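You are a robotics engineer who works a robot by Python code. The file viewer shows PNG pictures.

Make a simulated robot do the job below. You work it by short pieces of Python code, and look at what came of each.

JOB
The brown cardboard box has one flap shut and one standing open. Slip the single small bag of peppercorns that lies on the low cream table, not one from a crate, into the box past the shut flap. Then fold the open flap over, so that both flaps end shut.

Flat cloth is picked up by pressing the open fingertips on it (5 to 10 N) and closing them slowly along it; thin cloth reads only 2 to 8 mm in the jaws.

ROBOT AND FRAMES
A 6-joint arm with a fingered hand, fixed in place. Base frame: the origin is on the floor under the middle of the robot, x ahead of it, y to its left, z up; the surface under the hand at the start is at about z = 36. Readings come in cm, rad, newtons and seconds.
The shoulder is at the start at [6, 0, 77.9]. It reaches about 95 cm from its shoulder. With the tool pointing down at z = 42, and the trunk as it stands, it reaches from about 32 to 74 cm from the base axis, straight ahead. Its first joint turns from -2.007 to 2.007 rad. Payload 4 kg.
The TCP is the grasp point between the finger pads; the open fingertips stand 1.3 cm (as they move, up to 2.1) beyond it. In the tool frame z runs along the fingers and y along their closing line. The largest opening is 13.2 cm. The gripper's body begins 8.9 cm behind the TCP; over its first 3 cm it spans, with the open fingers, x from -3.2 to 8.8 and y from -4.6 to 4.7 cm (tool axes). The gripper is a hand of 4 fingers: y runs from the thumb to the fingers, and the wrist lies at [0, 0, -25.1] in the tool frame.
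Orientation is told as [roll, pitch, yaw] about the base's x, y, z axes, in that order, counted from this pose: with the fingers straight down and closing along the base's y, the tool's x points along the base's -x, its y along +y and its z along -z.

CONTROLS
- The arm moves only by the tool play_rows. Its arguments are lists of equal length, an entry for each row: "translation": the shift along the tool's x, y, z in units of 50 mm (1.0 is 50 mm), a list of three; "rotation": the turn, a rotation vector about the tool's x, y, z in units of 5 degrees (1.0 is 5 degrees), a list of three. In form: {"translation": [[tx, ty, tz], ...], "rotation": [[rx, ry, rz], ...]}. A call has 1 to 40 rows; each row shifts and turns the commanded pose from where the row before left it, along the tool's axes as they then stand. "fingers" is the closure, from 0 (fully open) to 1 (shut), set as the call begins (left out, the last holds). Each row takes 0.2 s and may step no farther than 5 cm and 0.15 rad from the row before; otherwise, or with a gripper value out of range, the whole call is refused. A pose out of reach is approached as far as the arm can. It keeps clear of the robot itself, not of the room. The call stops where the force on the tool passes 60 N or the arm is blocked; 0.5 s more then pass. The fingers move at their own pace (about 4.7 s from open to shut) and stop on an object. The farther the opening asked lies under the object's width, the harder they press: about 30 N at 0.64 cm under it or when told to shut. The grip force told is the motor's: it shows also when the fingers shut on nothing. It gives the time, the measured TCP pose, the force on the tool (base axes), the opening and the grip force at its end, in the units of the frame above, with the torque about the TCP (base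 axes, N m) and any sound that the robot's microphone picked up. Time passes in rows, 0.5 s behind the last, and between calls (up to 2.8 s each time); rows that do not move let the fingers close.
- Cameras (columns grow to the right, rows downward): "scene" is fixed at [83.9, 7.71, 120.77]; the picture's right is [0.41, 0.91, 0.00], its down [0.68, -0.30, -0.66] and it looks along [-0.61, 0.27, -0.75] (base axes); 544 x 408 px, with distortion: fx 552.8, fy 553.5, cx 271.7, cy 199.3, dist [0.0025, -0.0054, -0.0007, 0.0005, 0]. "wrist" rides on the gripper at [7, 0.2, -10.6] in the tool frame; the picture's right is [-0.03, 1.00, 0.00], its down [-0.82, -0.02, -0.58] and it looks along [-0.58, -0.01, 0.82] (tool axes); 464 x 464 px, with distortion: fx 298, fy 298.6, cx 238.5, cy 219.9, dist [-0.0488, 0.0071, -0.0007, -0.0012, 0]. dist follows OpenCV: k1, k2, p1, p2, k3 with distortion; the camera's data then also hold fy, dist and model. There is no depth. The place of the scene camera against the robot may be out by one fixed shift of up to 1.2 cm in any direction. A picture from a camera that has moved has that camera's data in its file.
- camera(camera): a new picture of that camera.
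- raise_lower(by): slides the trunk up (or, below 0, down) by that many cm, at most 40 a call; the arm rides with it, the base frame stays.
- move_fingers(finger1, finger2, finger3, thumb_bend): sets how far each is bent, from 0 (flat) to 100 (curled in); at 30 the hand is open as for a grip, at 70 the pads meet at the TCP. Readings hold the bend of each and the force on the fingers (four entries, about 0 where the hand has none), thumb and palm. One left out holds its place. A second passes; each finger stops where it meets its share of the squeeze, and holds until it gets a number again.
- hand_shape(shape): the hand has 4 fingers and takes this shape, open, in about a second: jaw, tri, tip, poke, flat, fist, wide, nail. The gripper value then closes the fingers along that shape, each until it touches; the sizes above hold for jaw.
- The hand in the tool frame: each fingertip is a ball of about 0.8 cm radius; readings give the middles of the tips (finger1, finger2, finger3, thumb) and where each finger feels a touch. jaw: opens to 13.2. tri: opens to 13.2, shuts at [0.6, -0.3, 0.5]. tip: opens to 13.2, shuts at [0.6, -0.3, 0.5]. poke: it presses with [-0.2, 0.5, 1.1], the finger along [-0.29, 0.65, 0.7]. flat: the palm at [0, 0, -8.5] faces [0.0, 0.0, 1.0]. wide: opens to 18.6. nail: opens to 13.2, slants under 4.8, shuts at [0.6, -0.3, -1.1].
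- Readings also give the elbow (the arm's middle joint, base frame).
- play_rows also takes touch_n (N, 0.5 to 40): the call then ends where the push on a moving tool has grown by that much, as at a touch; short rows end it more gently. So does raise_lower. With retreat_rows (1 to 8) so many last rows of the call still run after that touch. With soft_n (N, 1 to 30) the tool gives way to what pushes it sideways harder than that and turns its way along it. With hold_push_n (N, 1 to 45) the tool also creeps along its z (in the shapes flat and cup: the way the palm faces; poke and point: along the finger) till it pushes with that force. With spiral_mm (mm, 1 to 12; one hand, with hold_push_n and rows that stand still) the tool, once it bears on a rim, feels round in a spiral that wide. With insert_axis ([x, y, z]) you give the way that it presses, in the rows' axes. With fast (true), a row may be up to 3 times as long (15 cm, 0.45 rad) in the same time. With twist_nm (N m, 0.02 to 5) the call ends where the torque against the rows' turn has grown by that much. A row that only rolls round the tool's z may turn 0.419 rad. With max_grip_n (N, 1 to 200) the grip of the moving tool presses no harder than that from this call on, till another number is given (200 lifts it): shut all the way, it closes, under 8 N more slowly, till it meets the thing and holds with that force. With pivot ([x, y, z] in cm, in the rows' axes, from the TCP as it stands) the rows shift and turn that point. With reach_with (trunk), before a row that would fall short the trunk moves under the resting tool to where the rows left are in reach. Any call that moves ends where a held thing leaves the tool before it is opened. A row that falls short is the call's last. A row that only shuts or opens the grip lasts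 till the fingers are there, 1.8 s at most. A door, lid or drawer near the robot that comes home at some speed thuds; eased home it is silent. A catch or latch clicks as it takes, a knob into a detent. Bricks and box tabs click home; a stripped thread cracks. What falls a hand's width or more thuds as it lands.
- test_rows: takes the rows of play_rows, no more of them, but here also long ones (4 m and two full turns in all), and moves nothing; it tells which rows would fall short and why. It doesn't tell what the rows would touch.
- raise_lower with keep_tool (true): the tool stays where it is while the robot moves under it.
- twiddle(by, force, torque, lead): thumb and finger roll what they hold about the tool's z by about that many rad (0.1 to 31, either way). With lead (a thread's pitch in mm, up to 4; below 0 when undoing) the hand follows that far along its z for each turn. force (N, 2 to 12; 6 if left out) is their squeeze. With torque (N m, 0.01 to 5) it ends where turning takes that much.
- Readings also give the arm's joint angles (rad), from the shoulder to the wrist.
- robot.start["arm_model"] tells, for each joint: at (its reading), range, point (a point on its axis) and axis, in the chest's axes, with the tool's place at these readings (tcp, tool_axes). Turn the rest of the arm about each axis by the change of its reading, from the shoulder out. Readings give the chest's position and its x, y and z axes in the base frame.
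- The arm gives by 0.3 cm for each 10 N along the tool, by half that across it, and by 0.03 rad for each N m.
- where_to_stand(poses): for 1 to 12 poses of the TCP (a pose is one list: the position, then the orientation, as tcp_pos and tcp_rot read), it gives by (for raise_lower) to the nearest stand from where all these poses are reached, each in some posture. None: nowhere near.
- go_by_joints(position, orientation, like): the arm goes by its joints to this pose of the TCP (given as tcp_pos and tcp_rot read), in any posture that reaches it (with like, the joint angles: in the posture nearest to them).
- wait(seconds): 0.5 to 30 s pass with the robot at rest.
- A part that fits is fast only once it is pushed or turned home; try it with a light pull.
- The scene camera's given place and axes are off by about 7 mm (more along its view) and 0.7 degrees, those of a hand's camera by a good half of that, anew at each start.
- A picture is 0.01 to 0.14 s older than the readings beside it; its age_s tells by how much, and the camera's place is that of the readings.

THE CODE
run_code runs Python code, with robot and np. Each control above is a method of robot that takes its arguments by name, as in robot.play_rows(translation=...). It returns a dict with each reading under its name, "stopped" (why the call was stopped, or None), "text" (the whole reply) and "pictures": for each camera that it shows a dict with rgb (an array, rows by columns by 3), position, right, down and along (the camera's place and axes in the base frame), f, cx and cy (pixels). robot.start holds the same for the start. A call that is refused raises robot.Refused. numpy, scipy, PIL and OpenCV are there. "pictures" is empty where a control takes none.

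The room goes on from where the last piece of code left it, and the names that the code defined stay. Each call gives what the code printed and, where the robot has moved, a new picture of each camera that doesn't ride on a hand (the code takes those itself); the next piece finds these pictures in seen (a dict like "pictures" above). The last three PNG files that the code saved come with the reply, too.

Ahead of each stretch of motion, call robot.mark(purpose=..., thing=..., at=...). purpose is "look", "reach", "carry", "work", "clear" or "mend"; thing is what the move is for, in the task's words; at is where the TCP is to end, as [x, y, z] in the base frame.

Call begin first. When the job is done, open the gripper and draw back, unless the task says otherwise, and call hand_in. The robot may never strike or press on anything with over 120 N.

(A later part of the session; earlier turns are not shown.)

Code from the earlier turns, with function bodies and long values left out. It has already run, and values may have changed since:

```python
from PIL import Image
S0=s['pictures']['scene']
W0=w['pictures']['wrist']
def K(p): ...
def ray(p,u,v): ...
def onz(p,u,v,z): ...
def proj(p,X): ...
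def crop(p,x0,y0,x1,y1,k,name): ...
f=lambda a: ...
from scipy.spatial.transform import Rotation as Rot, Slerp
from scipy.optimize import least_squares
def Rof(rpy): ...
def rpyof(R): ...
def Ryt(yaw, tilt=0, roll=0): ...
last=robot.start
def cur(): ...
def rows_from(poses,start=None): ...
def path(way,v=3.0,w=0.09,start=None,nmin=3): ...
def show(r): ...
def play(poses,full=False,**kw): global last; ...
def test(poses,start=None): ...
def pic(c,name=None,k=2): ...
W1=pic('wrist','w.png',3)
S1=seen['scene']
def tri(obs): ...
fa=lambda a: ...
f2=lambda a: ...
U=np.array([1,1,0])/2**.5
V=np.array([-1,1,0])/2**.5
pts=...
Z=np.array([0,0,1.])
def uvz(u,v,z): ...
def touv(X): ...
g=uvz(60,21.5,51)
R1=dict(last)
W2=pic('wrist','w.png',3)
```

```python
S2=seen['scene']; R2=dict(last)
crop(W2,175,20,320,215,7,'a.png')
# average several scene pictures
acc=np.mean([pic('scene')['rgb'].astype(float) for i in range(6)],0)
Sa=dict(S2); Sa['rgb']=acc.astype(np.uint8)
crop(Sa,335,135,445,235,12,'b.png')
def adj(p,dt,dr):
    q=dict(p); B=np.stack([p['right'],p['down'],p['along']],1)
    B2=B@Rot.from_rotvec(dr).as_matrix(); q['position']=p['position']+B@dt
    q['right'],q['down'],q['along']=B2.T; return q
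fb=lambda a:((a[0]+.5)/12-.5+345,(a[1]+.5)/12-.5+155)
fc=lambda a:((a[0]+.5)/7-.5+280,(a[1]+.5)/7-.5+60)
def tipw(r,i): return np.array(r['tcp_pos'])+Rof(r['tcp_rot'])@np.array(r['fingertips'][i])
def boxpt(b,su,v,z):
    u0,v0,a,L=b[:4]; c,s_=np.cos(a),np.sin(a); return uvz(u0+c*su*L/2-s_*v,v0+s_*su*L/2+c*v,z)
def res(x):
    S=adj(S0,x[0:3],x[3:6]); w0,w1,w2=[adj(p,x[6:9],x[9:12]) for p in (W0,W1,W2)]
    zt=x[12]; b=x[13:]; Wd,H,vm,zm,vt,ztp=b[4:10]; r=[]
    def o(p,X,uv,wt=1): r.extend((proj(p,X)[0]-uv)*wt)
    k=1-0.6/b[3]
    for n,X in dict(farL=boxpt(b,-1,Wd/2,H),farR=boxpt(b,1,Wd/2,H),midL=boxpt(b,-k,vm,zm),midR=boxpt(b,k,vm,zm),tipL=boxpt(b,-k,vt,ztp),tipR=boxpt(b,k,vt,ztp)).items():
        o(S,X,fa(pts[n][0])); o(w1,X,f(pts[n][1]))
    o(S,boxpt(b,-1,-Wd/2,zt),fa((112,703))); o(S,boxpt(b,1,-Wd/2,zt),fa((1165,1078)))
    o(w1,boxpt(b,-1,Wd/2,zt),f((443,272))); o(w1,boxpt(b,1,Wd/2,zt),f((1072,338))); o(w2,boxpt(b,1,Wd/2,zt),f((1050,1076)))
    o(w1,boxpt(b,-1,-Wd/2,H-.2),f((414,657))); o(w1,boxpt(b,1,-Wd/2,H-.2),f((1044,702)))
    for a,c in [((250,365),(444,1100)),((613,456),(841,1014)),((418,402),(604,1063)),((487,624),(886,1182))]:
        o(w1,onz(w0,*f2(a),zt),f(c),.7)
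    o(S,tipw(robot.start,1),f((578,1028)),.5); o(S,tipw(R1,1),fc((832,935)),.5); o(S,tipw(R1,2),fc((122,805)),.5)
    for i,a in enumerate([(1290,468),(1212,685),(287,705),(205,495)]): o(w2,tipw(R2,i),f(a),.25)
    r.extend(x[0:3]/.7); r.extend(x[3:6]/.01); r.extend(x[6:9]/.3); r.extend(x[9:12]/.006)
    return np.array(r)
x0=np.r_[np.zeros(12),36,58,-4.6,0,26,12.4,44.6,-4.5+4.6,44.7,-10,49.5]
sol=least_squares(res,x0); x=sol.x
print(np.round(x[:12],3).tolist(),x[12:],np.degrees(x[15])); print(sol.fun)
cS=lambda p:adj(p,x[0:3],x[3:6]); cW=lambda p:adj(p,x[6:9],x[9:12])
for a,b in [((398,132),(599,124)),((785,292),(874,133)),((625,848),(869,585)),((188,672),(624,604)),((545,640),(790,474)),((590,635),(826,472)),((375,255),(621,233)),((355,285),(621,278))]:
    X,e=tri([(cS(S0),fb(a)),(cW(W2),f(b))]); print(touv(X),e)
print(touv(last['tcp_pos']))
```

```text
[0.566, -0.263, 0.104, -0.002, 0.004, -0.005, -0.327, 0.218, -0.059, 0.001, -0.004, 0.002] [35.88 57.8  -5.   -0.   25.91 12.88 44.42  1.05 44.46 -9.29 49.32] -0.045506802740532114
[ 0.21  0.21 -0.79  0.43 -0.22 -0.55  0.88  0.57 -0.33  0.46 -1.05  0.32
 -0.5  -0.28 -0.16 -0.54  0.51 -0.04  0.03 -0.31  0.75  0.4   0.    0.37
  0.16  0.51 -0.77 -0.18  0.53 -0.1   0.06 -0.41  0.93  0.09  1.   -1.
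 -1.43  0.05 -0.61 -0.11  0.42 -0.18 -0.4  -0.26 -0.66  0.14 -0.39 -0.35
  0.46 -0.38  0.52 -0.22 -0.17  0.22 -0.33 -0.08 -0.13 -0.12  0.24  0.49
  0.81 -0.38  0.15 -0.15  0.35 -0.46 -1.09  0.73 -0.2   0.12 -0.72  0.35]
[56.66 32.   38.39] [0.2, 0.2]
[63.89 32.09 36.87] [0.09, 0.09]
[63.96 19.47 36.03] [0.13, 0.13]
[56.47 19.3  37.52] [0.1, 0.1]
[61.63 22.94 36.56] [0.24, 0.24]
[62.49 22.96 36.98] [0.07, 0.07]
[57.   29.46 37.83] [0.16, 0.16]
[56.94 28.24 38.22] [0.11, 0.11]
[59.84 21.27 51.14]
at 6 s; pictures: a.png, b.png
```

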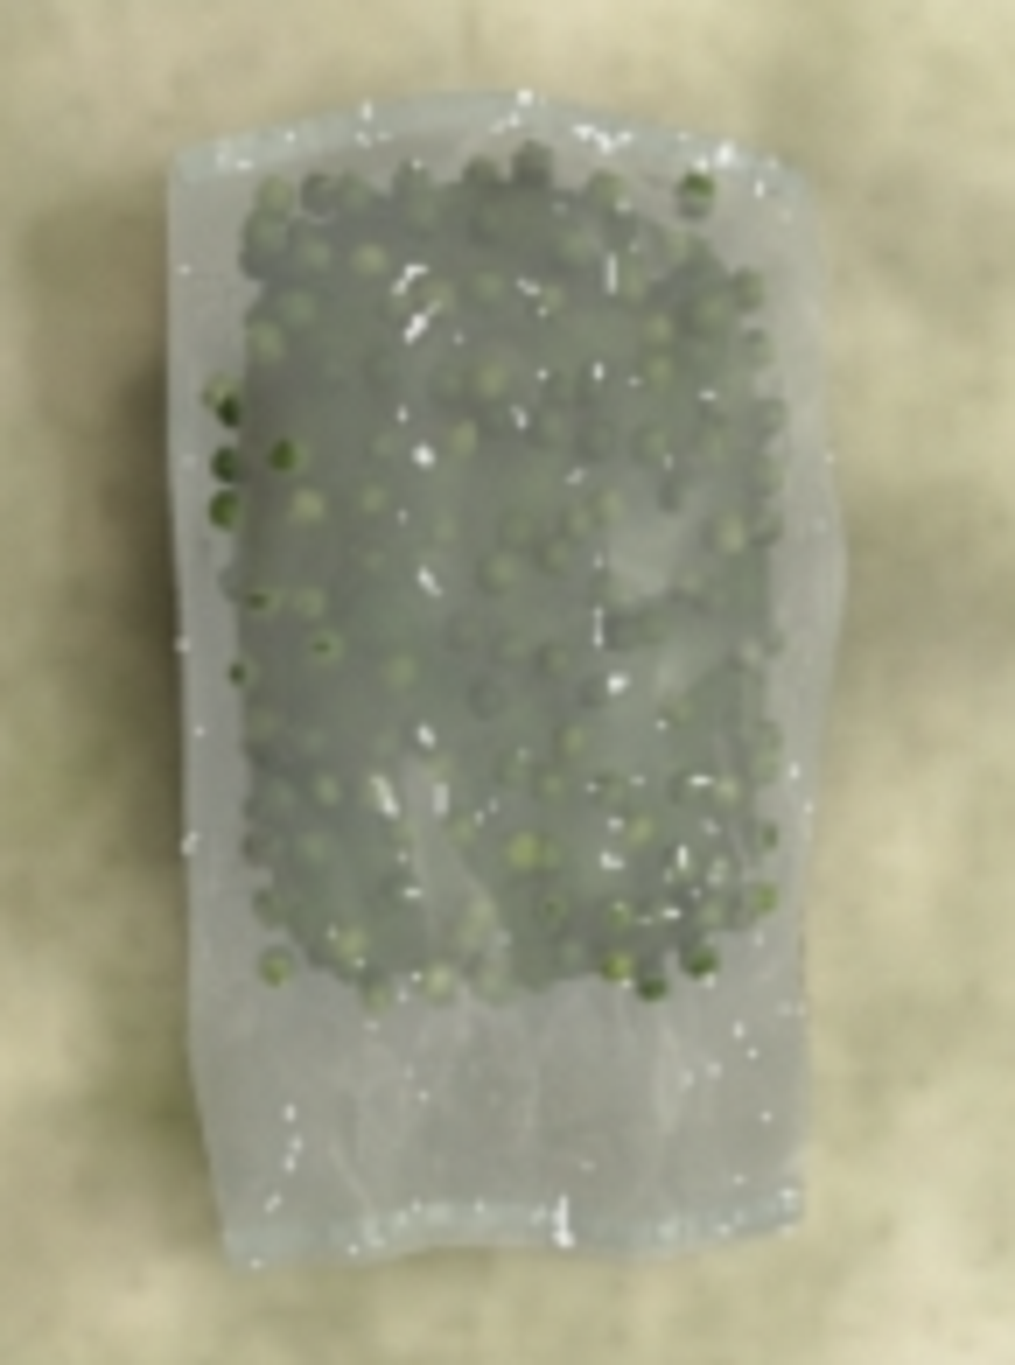

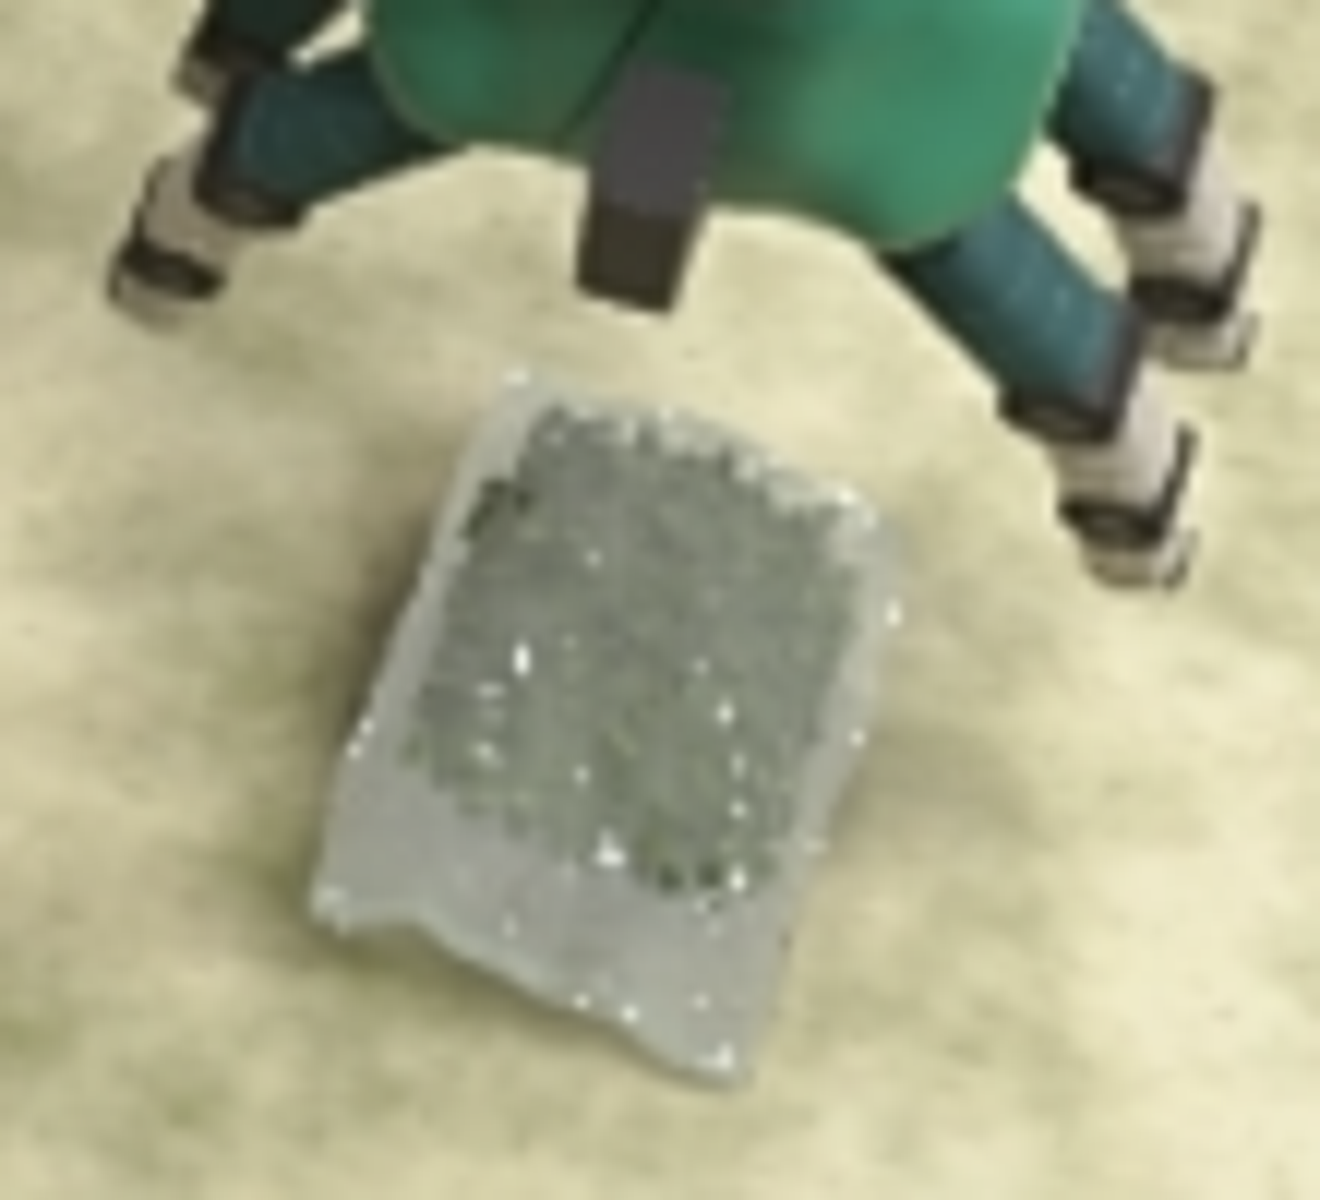

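```python
from scipy import ndimage as ndi
import heapq
ZT=35.9
segs=[((-11.29,36),(-11.29,44.1)),((-11.3,44.4),(-14.3,49.3)),((-4.05,44.3),(1.3,44.3))]
def dseg(P,a,b):
    a=np.array(a);b=np.array(b);t=np.clip(((P-a)@(b-a))/((b-a)@(b-a)),0,1);return np.linalg.norm(P-a-t[...,None]*(b-a),axis=-1)
def hand2d():
    c=[]
    for xx in(-1.8,1.8):
        for zz in np.arange(.5,-9,-.7): c.append((xx,zz,np.interp(-zz,[-.5,4,8.5],[.85,1.15,1.4])))
    for xx in np.arange(-4.5,8.6,1.): c.append((xx,-9.3,.5))
    return c
def to_tool(dv,dz,t):
    t=np.radians(t); return dv*np.cos(t)+dz*np.sin(t), dv*np.sin(t)-dz*np.cos(t)
def clear(circ,vv,zz,tt):
    t=np.radians(tt); d=np.full(np.broadcast(vv,zz,tt).shape,9.)
    for xx,z_,r in circ:
        P=np.stack(np.broadcast_arrays(vv+xx*np.cos(t)+z_*np.sin(t),zz+xx*np.sin(t)-z_*np.cos(t)),-1)
        for a,b in segs: d=np.minimum(d,dseg(P,a,b)-r-.15)
        d=np.minimum(d,np.minimum(P[...,1]-36.2-r,1.14-P[...,0]-r)+.4)
    return d
gv=np.arange(-13,-4,.15);gz=np.arange(39,54,.15);gt=np.arange(-40,20,1.5)
for tp in (10,16,22,30):
  for vg in (24.3,25.3):
    t=np.radians(tp); tv=vg-1.8*np.cos(t)-.5*np.sin(t); tz=ZT+.9+1.8*np.sin(t)*0+0
    # tool x in (v,z) = (cos, sin); tool z = (sin,-cos)
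    low=min(s_*1.8*np.sin(t) for s_ in(-1,1))-.5*np.cos(t); tz=ZT+.9-low
    bag=[]
    for s_ in np.arange(.3,13.2,.6):
        bag.append((*to_tool(19.3+s_-tv,ZT+.9+.06*s_-tz,tp),np.interp(s_,[0.3,3.6,7.5,11,13.1],[.4,1.,1.5,1.3,.5])))
    D=clear(hand2d()+bag,gv[:,None,None],gz[None,:,None],gt[None,None,:])
    hz=gz[None,:,None]+bag[0][0]*np.sin(np.radians(gt))-bag[0][1]*np.cos(np.radians(gt))+0*gv[:,None,None]
    out=[]
    for c in (.1,.3,.5,.7):
        L,n=ndi.label(D>c,np.ones((3,3,3))); l=L[20,-1,3]; out.append(round(float(hz[L==l].min()),1))
    print(tp,vg,'tcp',round(tv,2),round(tz,2),'lowest header z at clearance .1 .3 .5 .7',out)
print([touv(tipw(last,i)) for i in range(4)])
```

```text
10 24.3 tcp 22.44 37.6 lowest header z at clearance .1 .3 .5 .7 [37.8, 37.8, 37.8, 37.8]
10 25.3 tcp 23.44 37.6 lowest header z at clearance .1 .3 .5 .7 [37.7, 37.7, 37.7, 37.7]
16 24.3 tcp 22.43 37.78 lowest header z at clearance .1 .3 .5 .7 [37.9, 37.9, 37.9, 37.9]
16 25.3 tcp 23.43 37.78 lowest header z at clearance .1 .3 .5 .7 [37.9, 37.9, 37.9, 37.9]
22 24.3 tcp 22.44 37.94 lowest header z at clearance .1 .3 .5 .7 [38.1, 38.1, 38.1, 38.1]
22 25.3 tcp 23.44 37.94 lowest header z at clearance .1 .3 .5 .7 [38.1, 38.1, 38.1, 38.1]
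30 24.3 tcp 22.49 38.13 lowest header z at clearance .1 .3 .5 .7 [38.3, 38.3, 38.3, 38.3]
30 25.3 tcp 23.49 38.13 lowest header z at clearance .1 .3 .5 .7 [38.5, 38.5, 38.5, 38.5]
[array([67.27, 23.13, 51.33]), array([67.19, 19.78, 49.94]), array([52.42, 19.85, 50.06]), array([52.42, 23.13, 51.39])]
at 6 s; pictures: none, as the robot has not moved
```

```python
def clear(circ,vv,zz,tt):
    t=np.radians(tt); d=np.full(np.broadcast(vv,zz,tt).shape,9.)
    for xx,z_,r in circ:
        P=np.stack(np.broadcast_arrays(vv+xx*np.cos(t)+z_*np.sin(t),zz+xx*np.sin(t)-z_*np.cos(t)),-1)
        for a,b in segs: d=np.minimum(d,dseg(P,a,b)-r-.15)
        d=np.minimum(d,np.minimum(P[...,1]-36.2-r,dseg(P,(1.29,36),(1.29,44))-.15-r)+.4)
    return d
gv=np.arange(-11,-4,.15)
for tp in (0,6,12,18,24):
  for tv in (22.5,23.5,24.5,25.5):
    t=np.radians(tp); tz=ZT+.9+1.8*np.sin(t)+.5*np.cos(t)
    bag=[(*to_tool(19.3+s_-tv,ZT+.9+.06*s_-tz,tp),np.interp(s_,[0.3,3.6,7.5,11,13.1],[.3,1.,1.5,1.3,.4])) for s_ in np.arange(.3,13.2,.6)]
    D=clear(hand2d()+bag,gv[:,None,None],gz[None,:,None],gt[None,None,:])
    hz=gz[None,:,None]+bag[0][0]*np.sin(np.radians(gt))-bag[0][1]*np.cos(np.radians(gt))+0*gv[:,None,None]
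    out=[]
    for c in (.05,.2,.35,.5,.7):
        L,n=ndi.label(D>c,np.ones((3,3,3))); l=L[20,-1,10]; assert l>0; out.append(round(float(hz[L==l].min()),1))
    print(tp,'tcp',round(tv,2),round(tz,2),out)
```

```text
0 tcp 22.5 37.3 [43.5, 43.6, 43.8, 44.1, 44.2]
0 tcp 23.5 37.3 [43.5, 43.6, 43.8, 44.1, 44.4]
0 tcp 24.5 37.3 [43.4, 43.6, 43.9, 44.0, 44.3]
0 tcp 25.5 37.3 [43.4, 43.6, 43.9, 44.0, 44.3]
6 tcp 22.5 37.49 [44.2, 44.3, 44.5, 44.6, 44.9]
6 tcp 23.5 37.49 [44.1, 44.3, 44.6, 44.7, 44.9]
6 tcp 24.5 37.49 [44.2, 44.3, 44.5, 44.6, 44.9]
6 tcp 25.5 37.49 [44.1, 44.3, 44.4, 44.7, 44.9]
12 tcp 22.5 37.66 [43.0, 44.2, 44.8, 45.3, 45.5]
12 tcp 23.5 37.66 [44.8, 45.1, 45.2, 45.4, 45.5]
12 tcp 24.5 37.66 [44.8, 45.0, 45.1, 45.3, 45.6]
12 tcp 25.5 37.66 [44.8, 45.0, 45.1, 45.3, 45.4]
18 tcp 22.5 37.83 [41.1, 43.6, 44.7, 45.1, 45.6]
18 tcp 23.5 37.83 [45.0, 45.4, 45.9, 46.1, 46.2]
18 tcp 24.5 37.83 [45.6, 45.7, 45.9, 46.0, 46.2]
18 tcp 25.5 37.83 [45.6, 45.7, 45.9, 46.0, 46.2]
24 tcp 22.5 37.99 [41.5, 42.6, 44.1, 45.1, 45.5]
24 tcp 23.5 37.99 [44.8, 45.3, 45.8, 46.1, 46.6]
24 tcp 24.5 37.99 [46.1, 46.4, 46.6, 46.7, 47.0]
24 tcp 25.5 37.99 [46.3, 46.5, 46.6, 46.8, 46.9]
at 6 s; pictures: none, as the robot has not moved
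```

```python
Rg=Ryt(-45,7,5)
g=uvz(60.35,24.7,41.0)
robot.mark(purpose='reach',thing='small bag of peppercorns',at=uvz(60.35,24.7,38.6).tolist())
play(path([(g,Rg)],v=2.2,w=.07),fingers=0.24,max_grip_n=10,full=True)
W3=pic('wrist','w.png',3); print(touv(last['tcp_pos']),[touv(tipw(last,i)) for i in range(4)])
crop(pic('scene'),335,135,445,235,9,'b.png')
```

```text
t: 7.5
tcp_pos: [25.09, 60.49, 40.91]
tcp_rot: [-0.087, 0.119, -0.788]
force: [-0.4, -0.6, 0.5]
torque: [-0.02, 0.02, 0.03]
grip_width: 9.6
grasp_force: 0.0
shape: jaw
bend: [40.0, 40.0, 40.0, 42.0]
finger forces: [0.1, 0.0, 0.1, 0.0, 0.0, 0.0]
fingertips: [[1.82, 5.77, 0.51], [-1.86, 5.74, 0.57], [-1.77, -5.77, 0.46], [1.82, -5.81, 0.43]]
joint angles: [-1.206, 1.356, 0.0, 0.925, 0.185, 0.901, 0.3]
elbow: [19.66, 36.2, 83.02]
joints allow a turn about the tool's z of: [2.618, -3.316]
trunk travel left (down, up): [-48.6, 50.4]
chest position: [-0.0, 0.01, 77.89]
chest axes: [[1.0, 0.0, -0.0001], [0.0, 1.0, 0.0], [0.0001, 0.0, 1.0]]
[60.51 25.03 40.91] [array([66.22, 26.94, 40.12]), array([66.18, 23.3 , 39.63]), array([54.72, 23.28, 40.74]), array([54.69, 26.84, 41.2 ])]
at 8 s; pictures: scene, w.png, b.png
```

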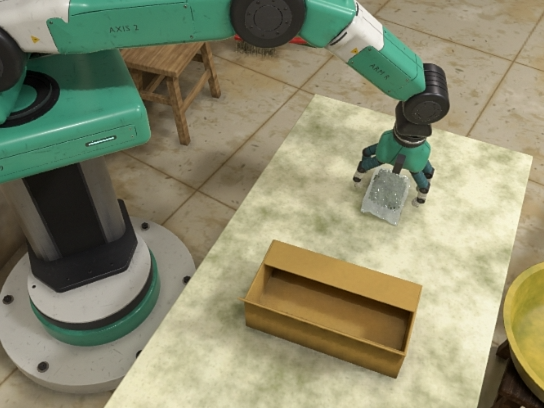

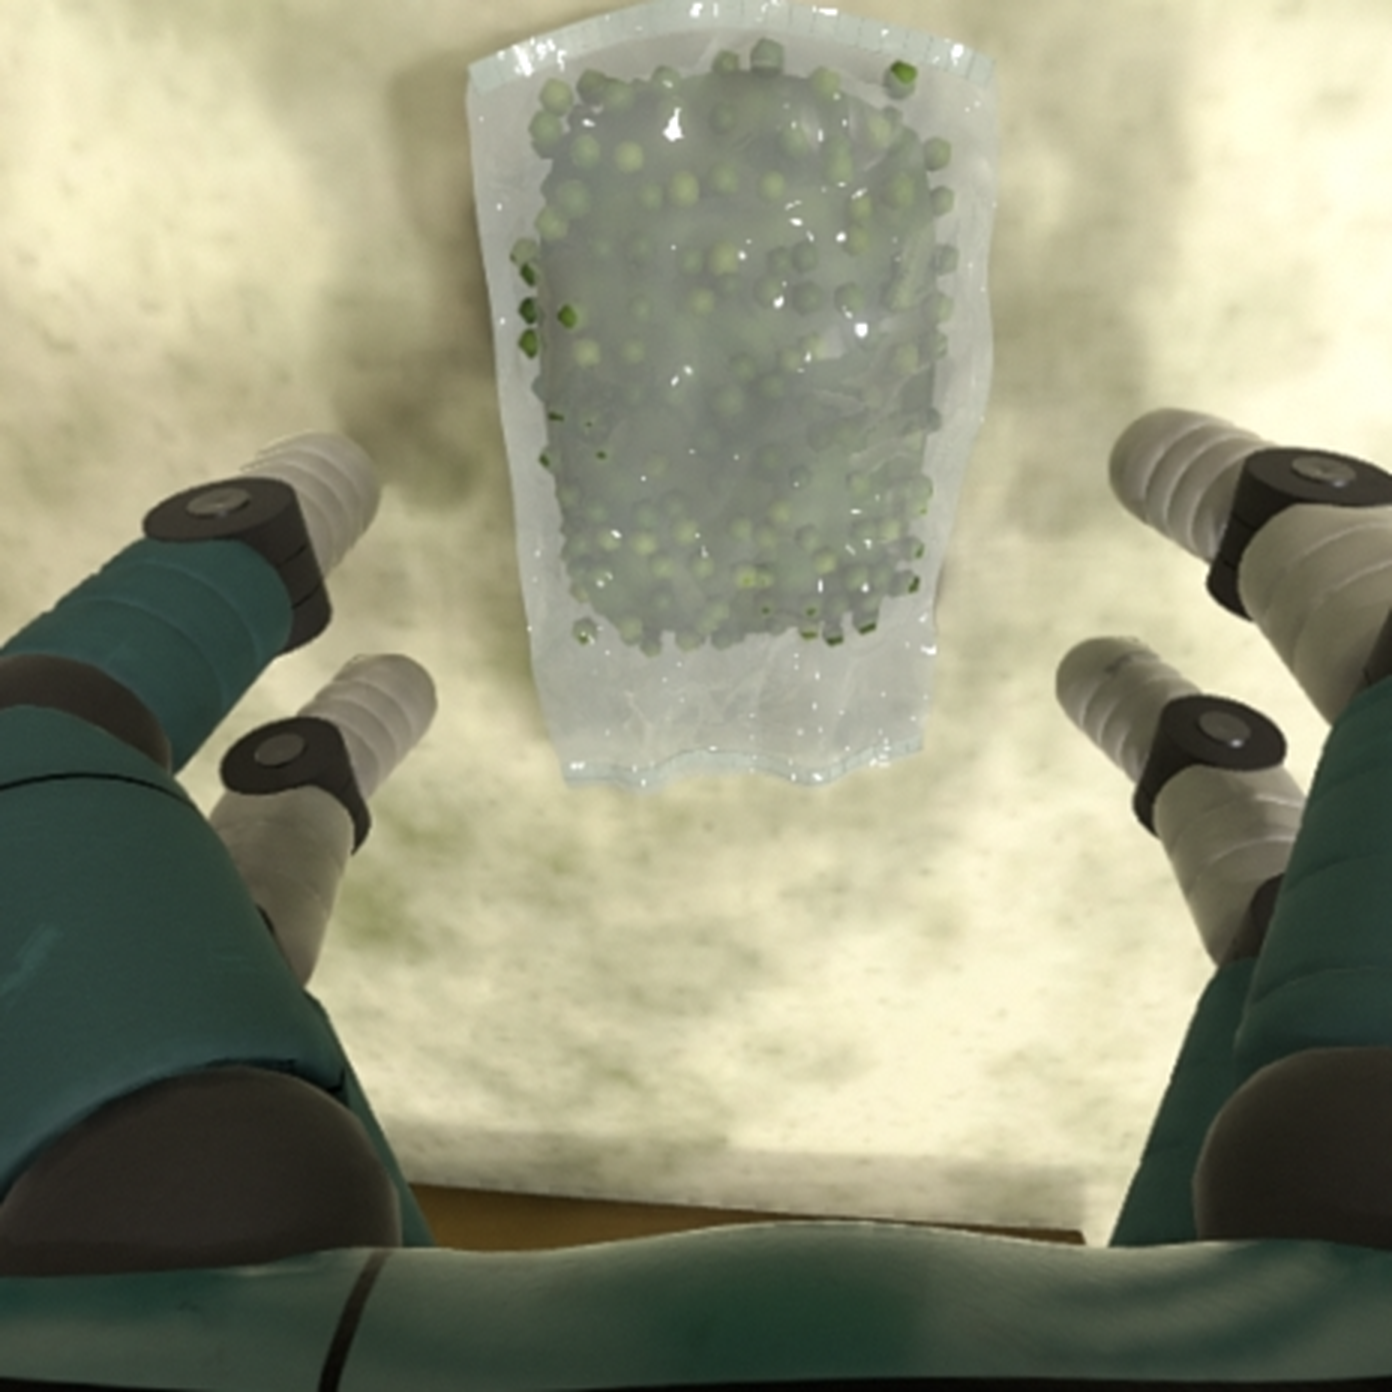

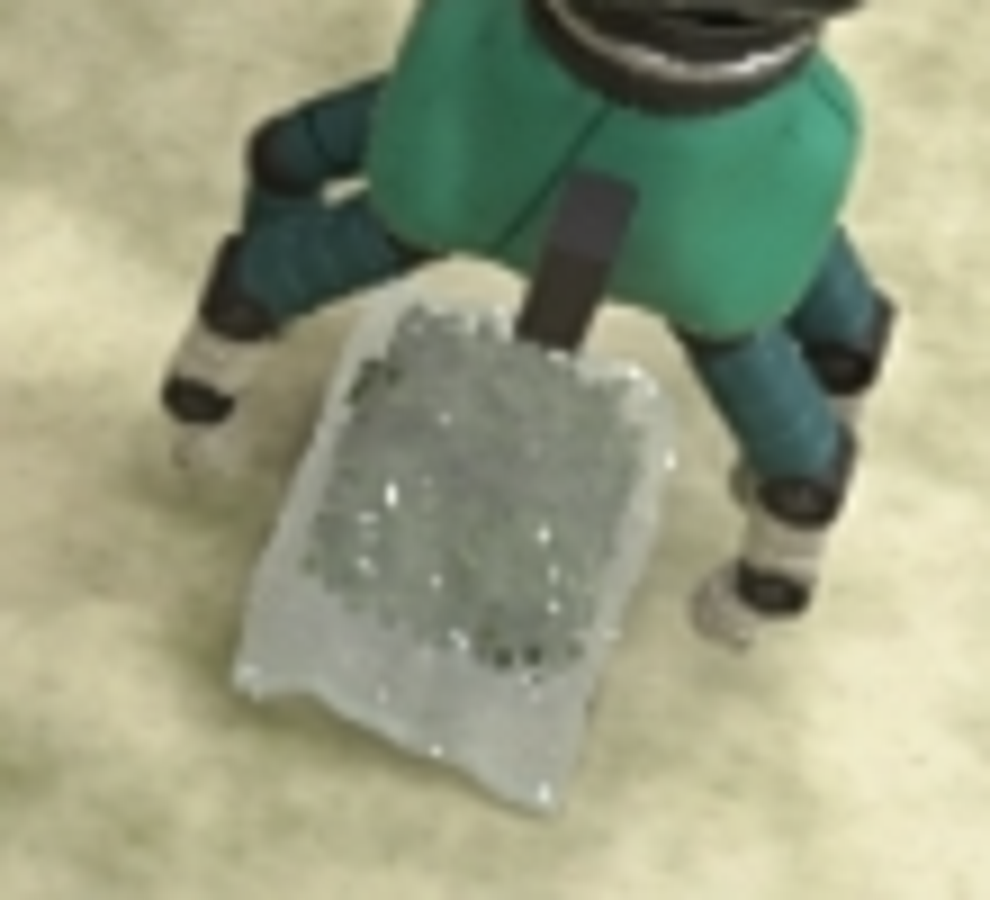

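```python
R3=dict(last)
feat=dict(cFL=((599,124),(468,66)),cFR=((874,133),(997,58)),cNR=((869,585),(921,750)),cNL=((624,604),(566,784)),p1=((823,141),(902,75)),p2=((646,255),(568,316)),p3=((621,278),(528,343)),p4=((749,425),(746,578)),p5=((826,472),(867,624)),p6=((642,474),(583,631)),p7=((852,445),(912,583)),p8=((735,222),(722,260)),p9=((683,171),(628,157)),p10=((656,276),(586,351)))
BP={}
for n,(a,b) in feat.items():
    X,e=tri([(cW(W2),f(a)),(cW(W3),f(b))]); BP[n]=X; print(n,touv(X),e)
print(proj(cW(W3),boxpt(x[13:],1,x[17]/2,x[12]))*3+1)
```

```text
cFL [56.5  32.09 37.89] [0.14, 0.14]
cFR [63.88 31.93 37.35] [0.15, 0.15]
cNR [64.   19.45 35.98] [0.16, 0.16]
cNL [56.48 19.23 37.35] [0.14, 0.14]
p1 [62.56 31.78 37.2 ] [0.18, 0.18]
p2 [57.67 28.71 38.25] [0.16, 0.16]
p3 [56.9  28.25 37.82] [0.13, 0.13]
p4 [60.34 24.28 37.98] [0.17, 0.17]
p5 [62.57 22.94 36.98] [0.16, 0.16]
p6 [57.24 23.   37.6 ] [0.16, 0.16]
p7 [63.37 23.7  36.77] [0.17, 0.17]
p8 [60.06 29.46 38.41] [0.15, 0.15]
p9 [58.71 30.84 37.99] [0.15, 0.15]
p10 [57.91 28.19 38.25] [0.16, 0.16]
[[1076.91 1229.61]]
at 8 s; pictures: none, as the robot has not moved
```

```python
Rg=Ryt(-45,4,2.5); g=uvz(60.3,24.9,37.7)
robot.mark(purpose='reach',thing='small bag of peppercorns',at=g.tolist())
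r=play(path([(g,Rg)],v=.8,w=.03),touch_n=3)
print(touv(last['tcp_pos']),[touv(tipw(last,i)) for i in range(4)])
def still(n,**kw):
    global last
    last=robot.play_rows(translation=[[0,0,0]]*n,rotation=[[0,0,0]]*n,**kw); print(last['text']); return last
if not r['stopped']:
    still(7,fingers=0.62,max_grip_n=10)
    W4=pic('wrist','w.png',2); crop(pic('scene'),335,135,445,235,9,'b.png')
```

```text
{'t': 9.8, 'stopped': "stopped in row 6: the force on the tool changed by as much as was asked; the commanded pose now lies on the row's line, as far along as the tool got", 'tcp_pos': [25.13, 60.24, 37.74], 'tcp_rot': [-0.044, 0.076, -0.785], 'force': [0.7, -0.2, 1.0], 'torque': [-0.01, -0.01, 0.0], 'grip_width': 9.88, 'grasp_force': 0.1}
[60.37 24.83 37.74] [array([66.11, 26.7 , 37.12]), array([66.18, 23.13, 36.85]), array([54.58, 23.07, 37.4 ]), array([54.54, 26.65, 37.7 ])]
at 10 s; pictures: scene
```

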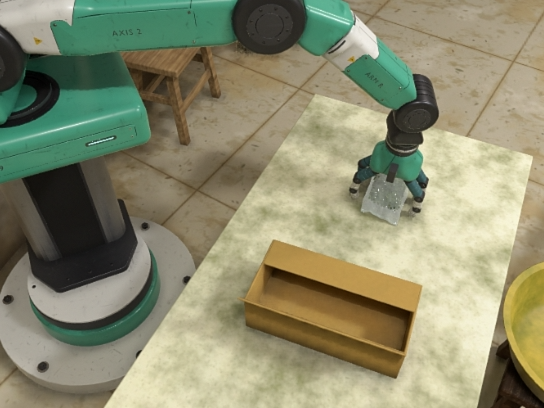

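```python
still(7,fingers=0.66,max_grip_n=10); R4=dict(last)
W4=pic('wrist','w.png',3); crop(pic('scene'),335,135,445,235,9,'b.png')
```

```text
t: 12.7
tcp_pos: [25.14, 60.24, 37.72]
tcp_rot: [-0.047, 0.077, -0.787]
force: [0.2, -0.1, 0.0]
mean force: [0.18, -0.05, 0.1]
torque: [-0.02, -0.02, 0.03]
grip_width: 2.88
grasp_force: 0.2
shape: jaw
bend: [63.0, 64.0, 64.0, 59.0]
finger forces: [0.1, 0.1, 0.0, 0.0, 0.0, 0.1]
fingertips: [[1.84, 1.93, 0.49], [-1.7, 1.82, 0.48], [-1.86, -1.79, 0.48], [1.83, -2.7, 0.58]]
joint angles: [-1.229, 1.398, 0.0, 0.937, 0.12, 0.817, 0.36]
elbow: [19.34, 36.61, 80.68]
joints allow a turn about the tool's z of: [2.618, -3.316]
trunk travel left (down, up): [-48.6, 50.4]
chest position: [-0.0, 0.01, 77.89]
chest axes: [[1.0, 0.0, 0.0], [0.0, 1.0, 0.0], [0.0, 0.0, 1.0]]
at 14 s; pictures: scene, w.png, b.png
```

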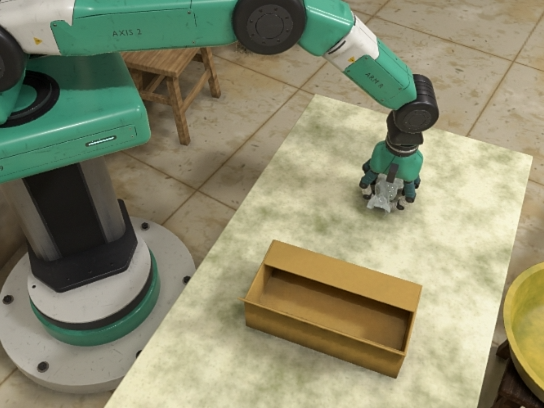

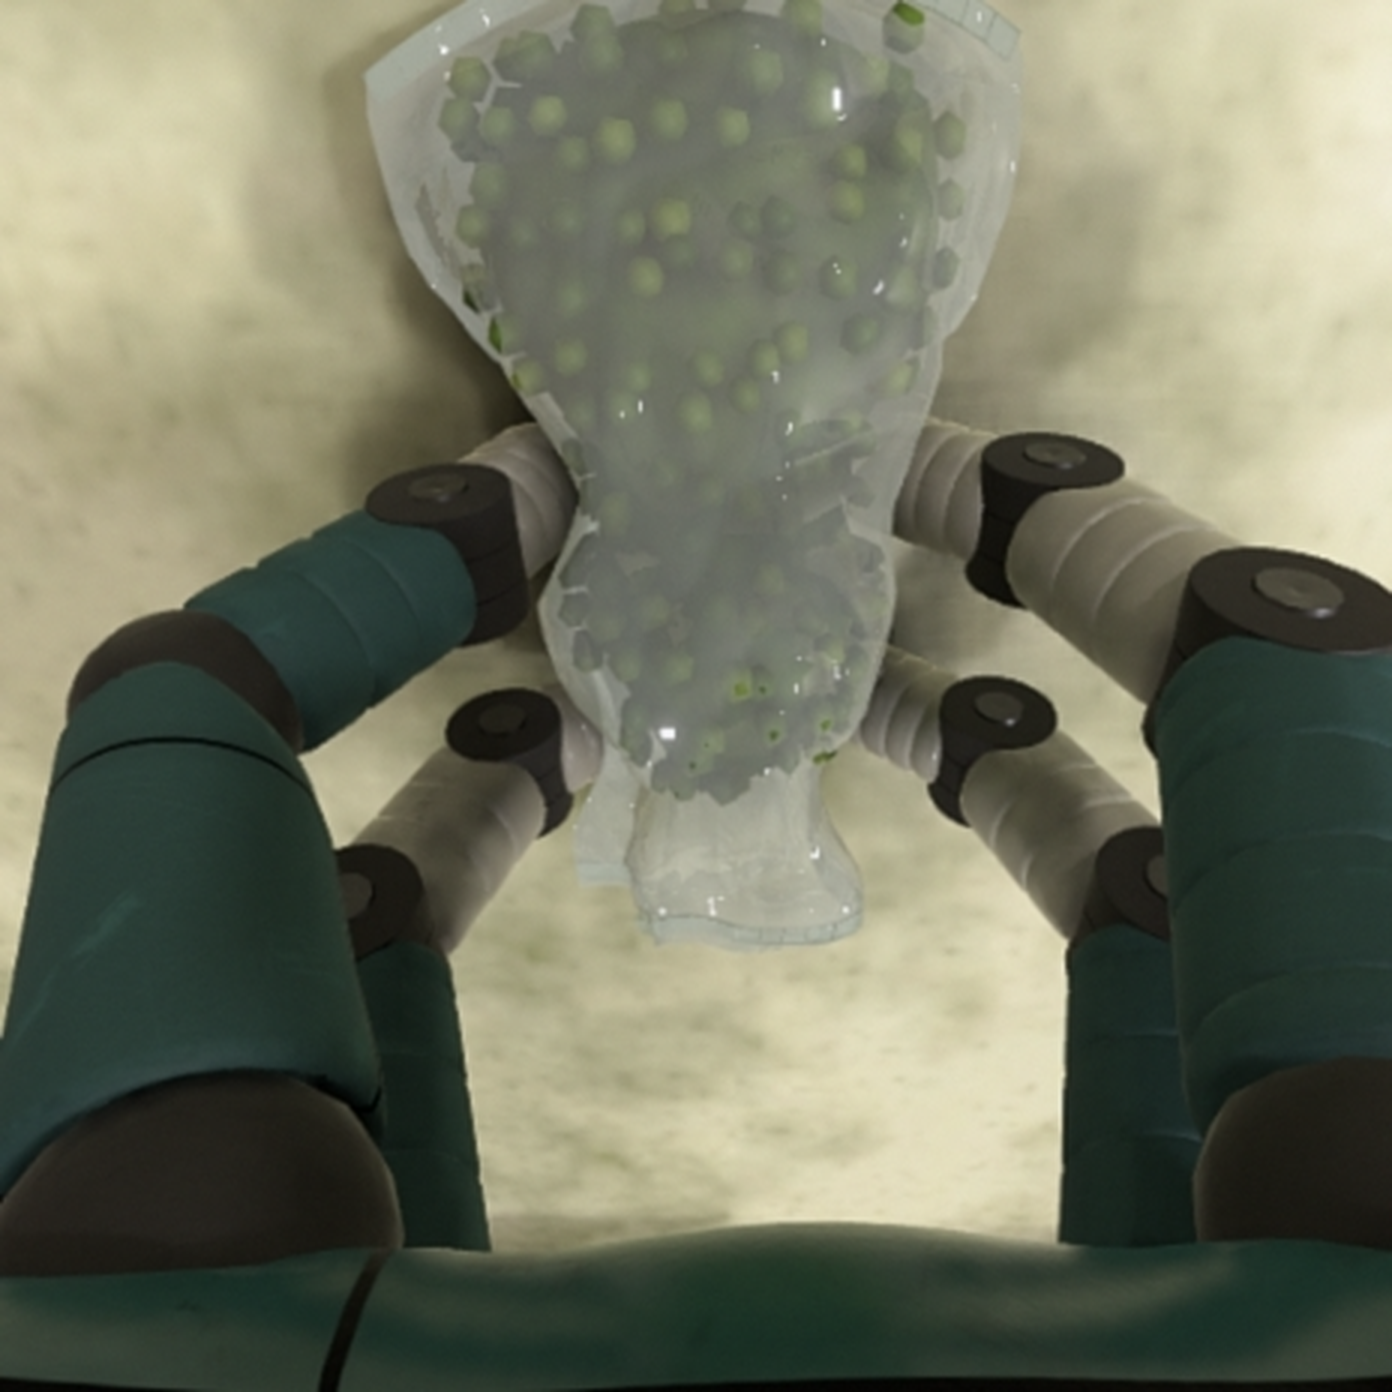

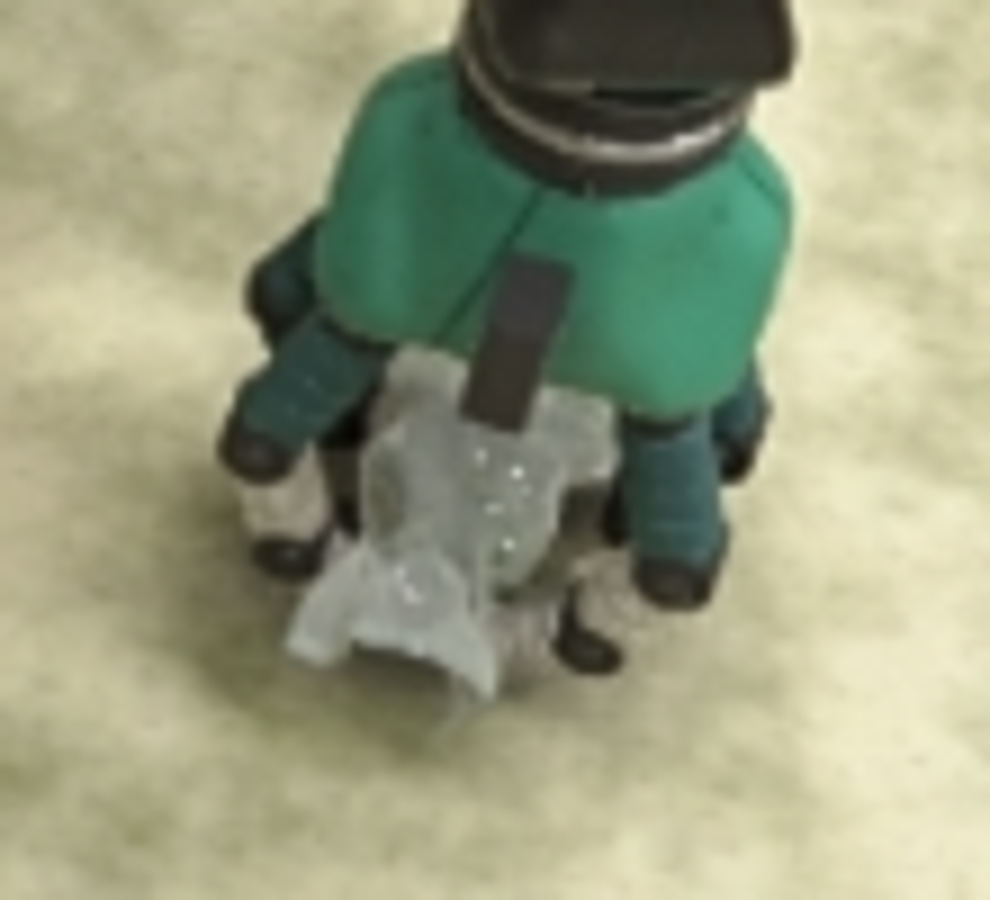

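```python
r=robot.camera(camera='wrist'); print(r['text']); print(r.keys())
W4b=r['pictures']['wrist']; Image.fromarray(W4b['rgb']).resize((928,928),Image.LANCZOS).save('w.png')
```

```text
taken
dict_keys(['stopped', 'text', 'taken', 'pictures'])
at 17 s; pictures: w.png
```

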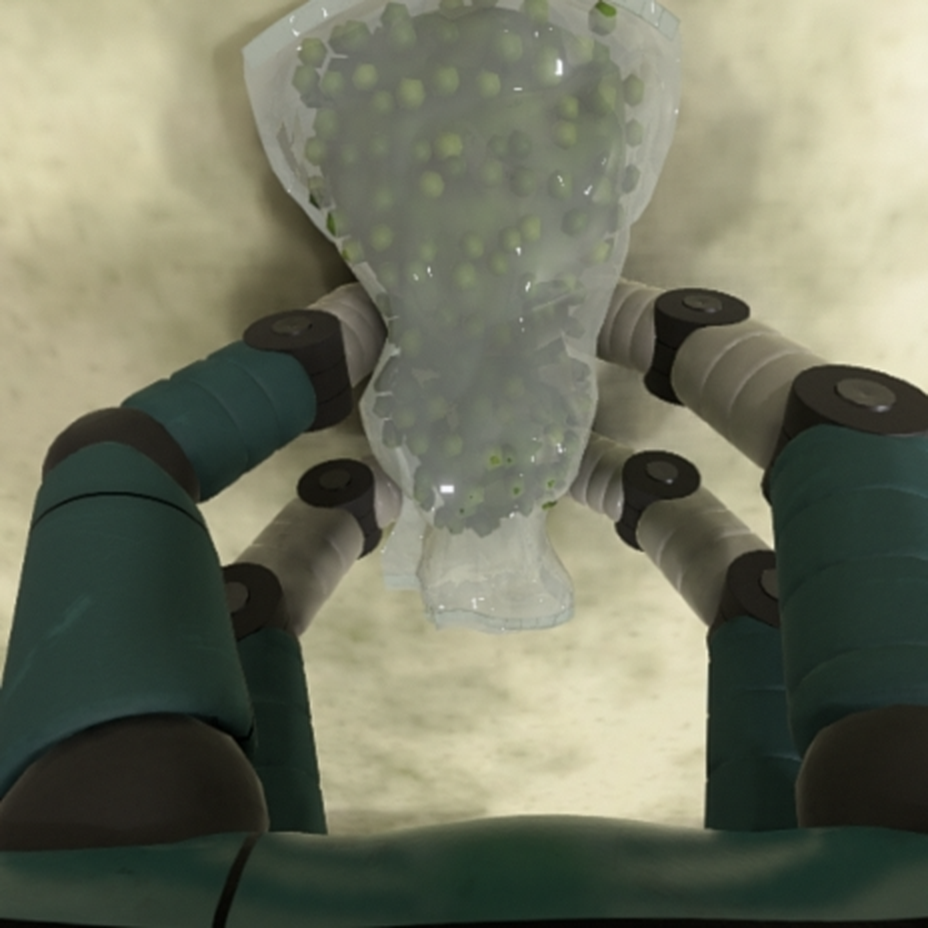

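```python
still(4,fingers=1.0,max_grip_n=10); R5=dict(last)
W5=pic('wrist','w.png',3); S5=pic('scene'); crop(S5,335,135,445,235,9,'b.png')
```

```text
t: 21.1
tcp_pos: [25.14, 60.24, 37.72]
tcp_rot: [-0.047, 0.077, -0.787]
force: [0.4, -0.2, 0.0]
mean force: [-0.09, -0.12, -0.13]
torque: [-0.03, -0.01, 0.0]
grip_width: 1.33
grasp_force: 10.5
shape: jaw
bend: [72.0, 72.0, 72.0, 65.0]
finger forces: [0.0, 0.1, 0.1, 0.0, 0.1, 0.0]
fingertips: [[1.77, 0.5, 0.18], [-1.78, 0.57, 0.27], [-1.75, -0.71, 0.24], [1.76, -1.26, 0.3]]
joint angles: [-1.229, 1.398, 0.0, 0.937, 0.12, 0.817, 0.36]
elbow: [19.34, 36.61, 80.68]
joints allow a turn about the tool's z of: [2.618, -3.316]
trunk travel left (down, up): [-48.6, 50.4]
chest position: [-0.0, 0.01, 77.89]
chest axes: [[1.0, 0.0, 0.0], [0.0, 1.0, 0.0], [0.0, 0.0, 1.0]]
at 21 s; pictures: scene, w.png, b.png
```

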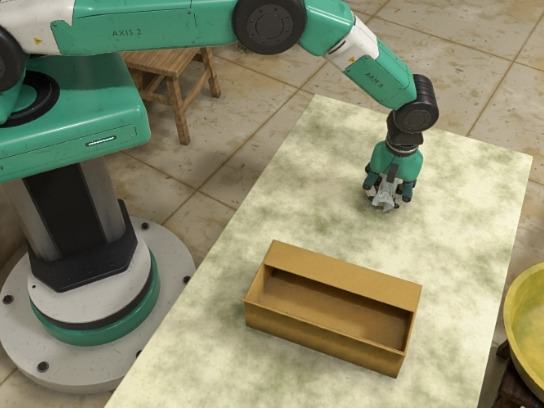

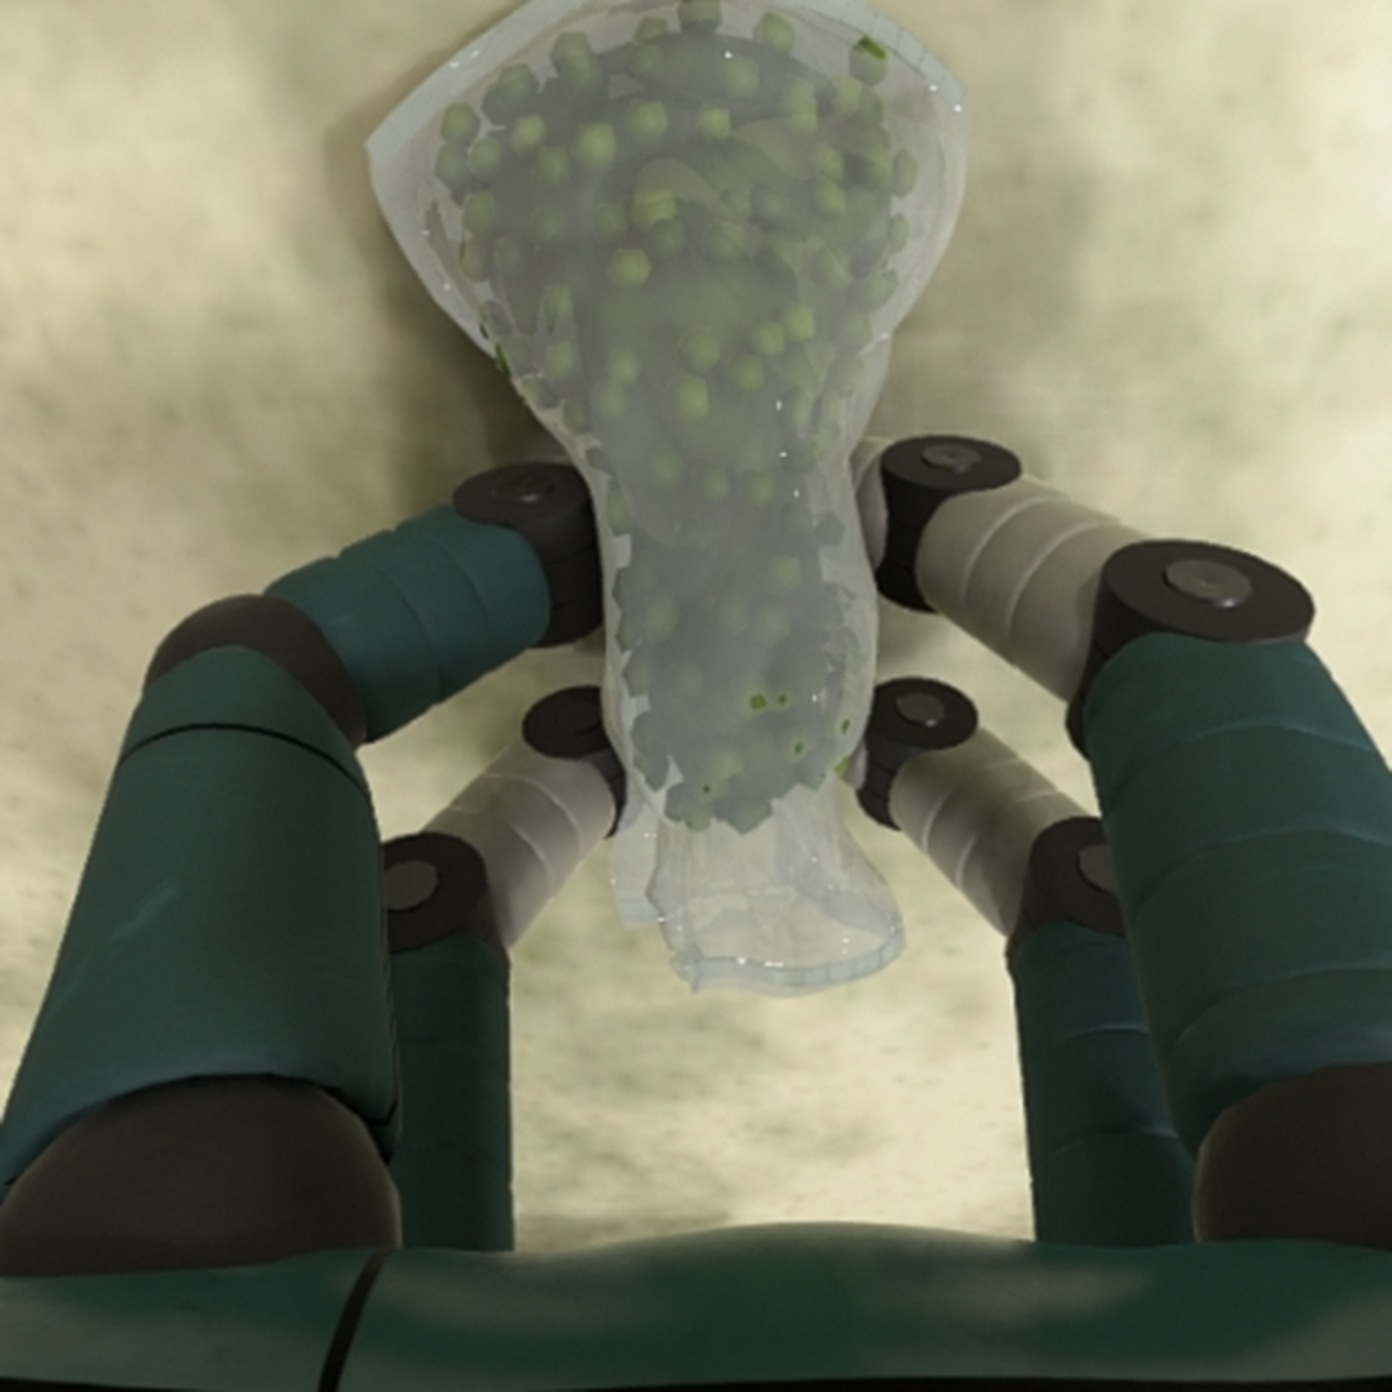

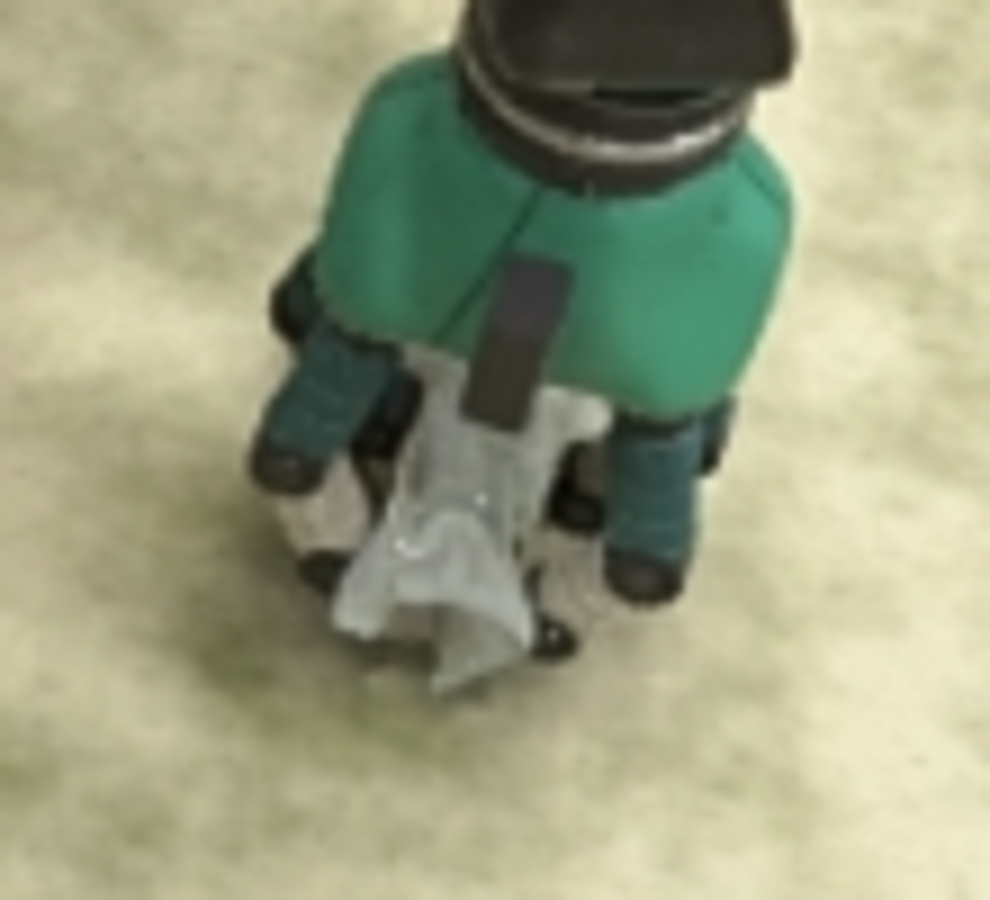

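```python
g=uvz(60.1,22.5,45.0)
robot.mark(purpose='carry',thing='small bag of peppercorns',at=g.tolist())
play(path([(uvz(60.35,24.7,40.5),Ryt(-45,4,1.5)),(g,Ryt(-45,4,0))],v=1.3),full=True); R6=dict(last)
W6=pic('wrist','w.png',3); S6=pic('scene'); crop(S6,335,125,445,225,9,'b.png')
```

```text
t: 23.2
tcp_pos: [26.48, 58.45, 45.34]
tcp_rot: [0.002, 0.067, -0.78]
force: [-0.4, -1.4, -0.9]
torque: [-0.01, 0.01, 0.04]
grip_width: 0.73
grasp_force: 9.8
shape: jaw
bend: [72.0, 71.0, 71.0, 66.0]
finger forces: [0.0, 0.0, 0.0, 0.0, 0.0, 0.0]
fingertips: [[1.81, 0.29, 0.23], [-1.85, 0.64, 0.37], [-1.78, -0.49, 0.38], [1.74, -1.32, 0.34]]
joint angles: [-1.208, 1.185, 0.0, 1.182, 0.089, 0.749, 0.354]
elbow: [19.23, 35.16, 89.39]
joints allow a turn about the tool's z of: [2.618, -3.316]
trunk travel left (down, up): [-48.6, 50.4]
chest position: [-0.0, 0.01, 77.89]
chest axes: [[1.0, 0.0, 0.0], [0.0, 1.0, 0.0], [0.0, 0.0, 1.0]]
at 24 s; pictures: scene, w.png, b.png
```

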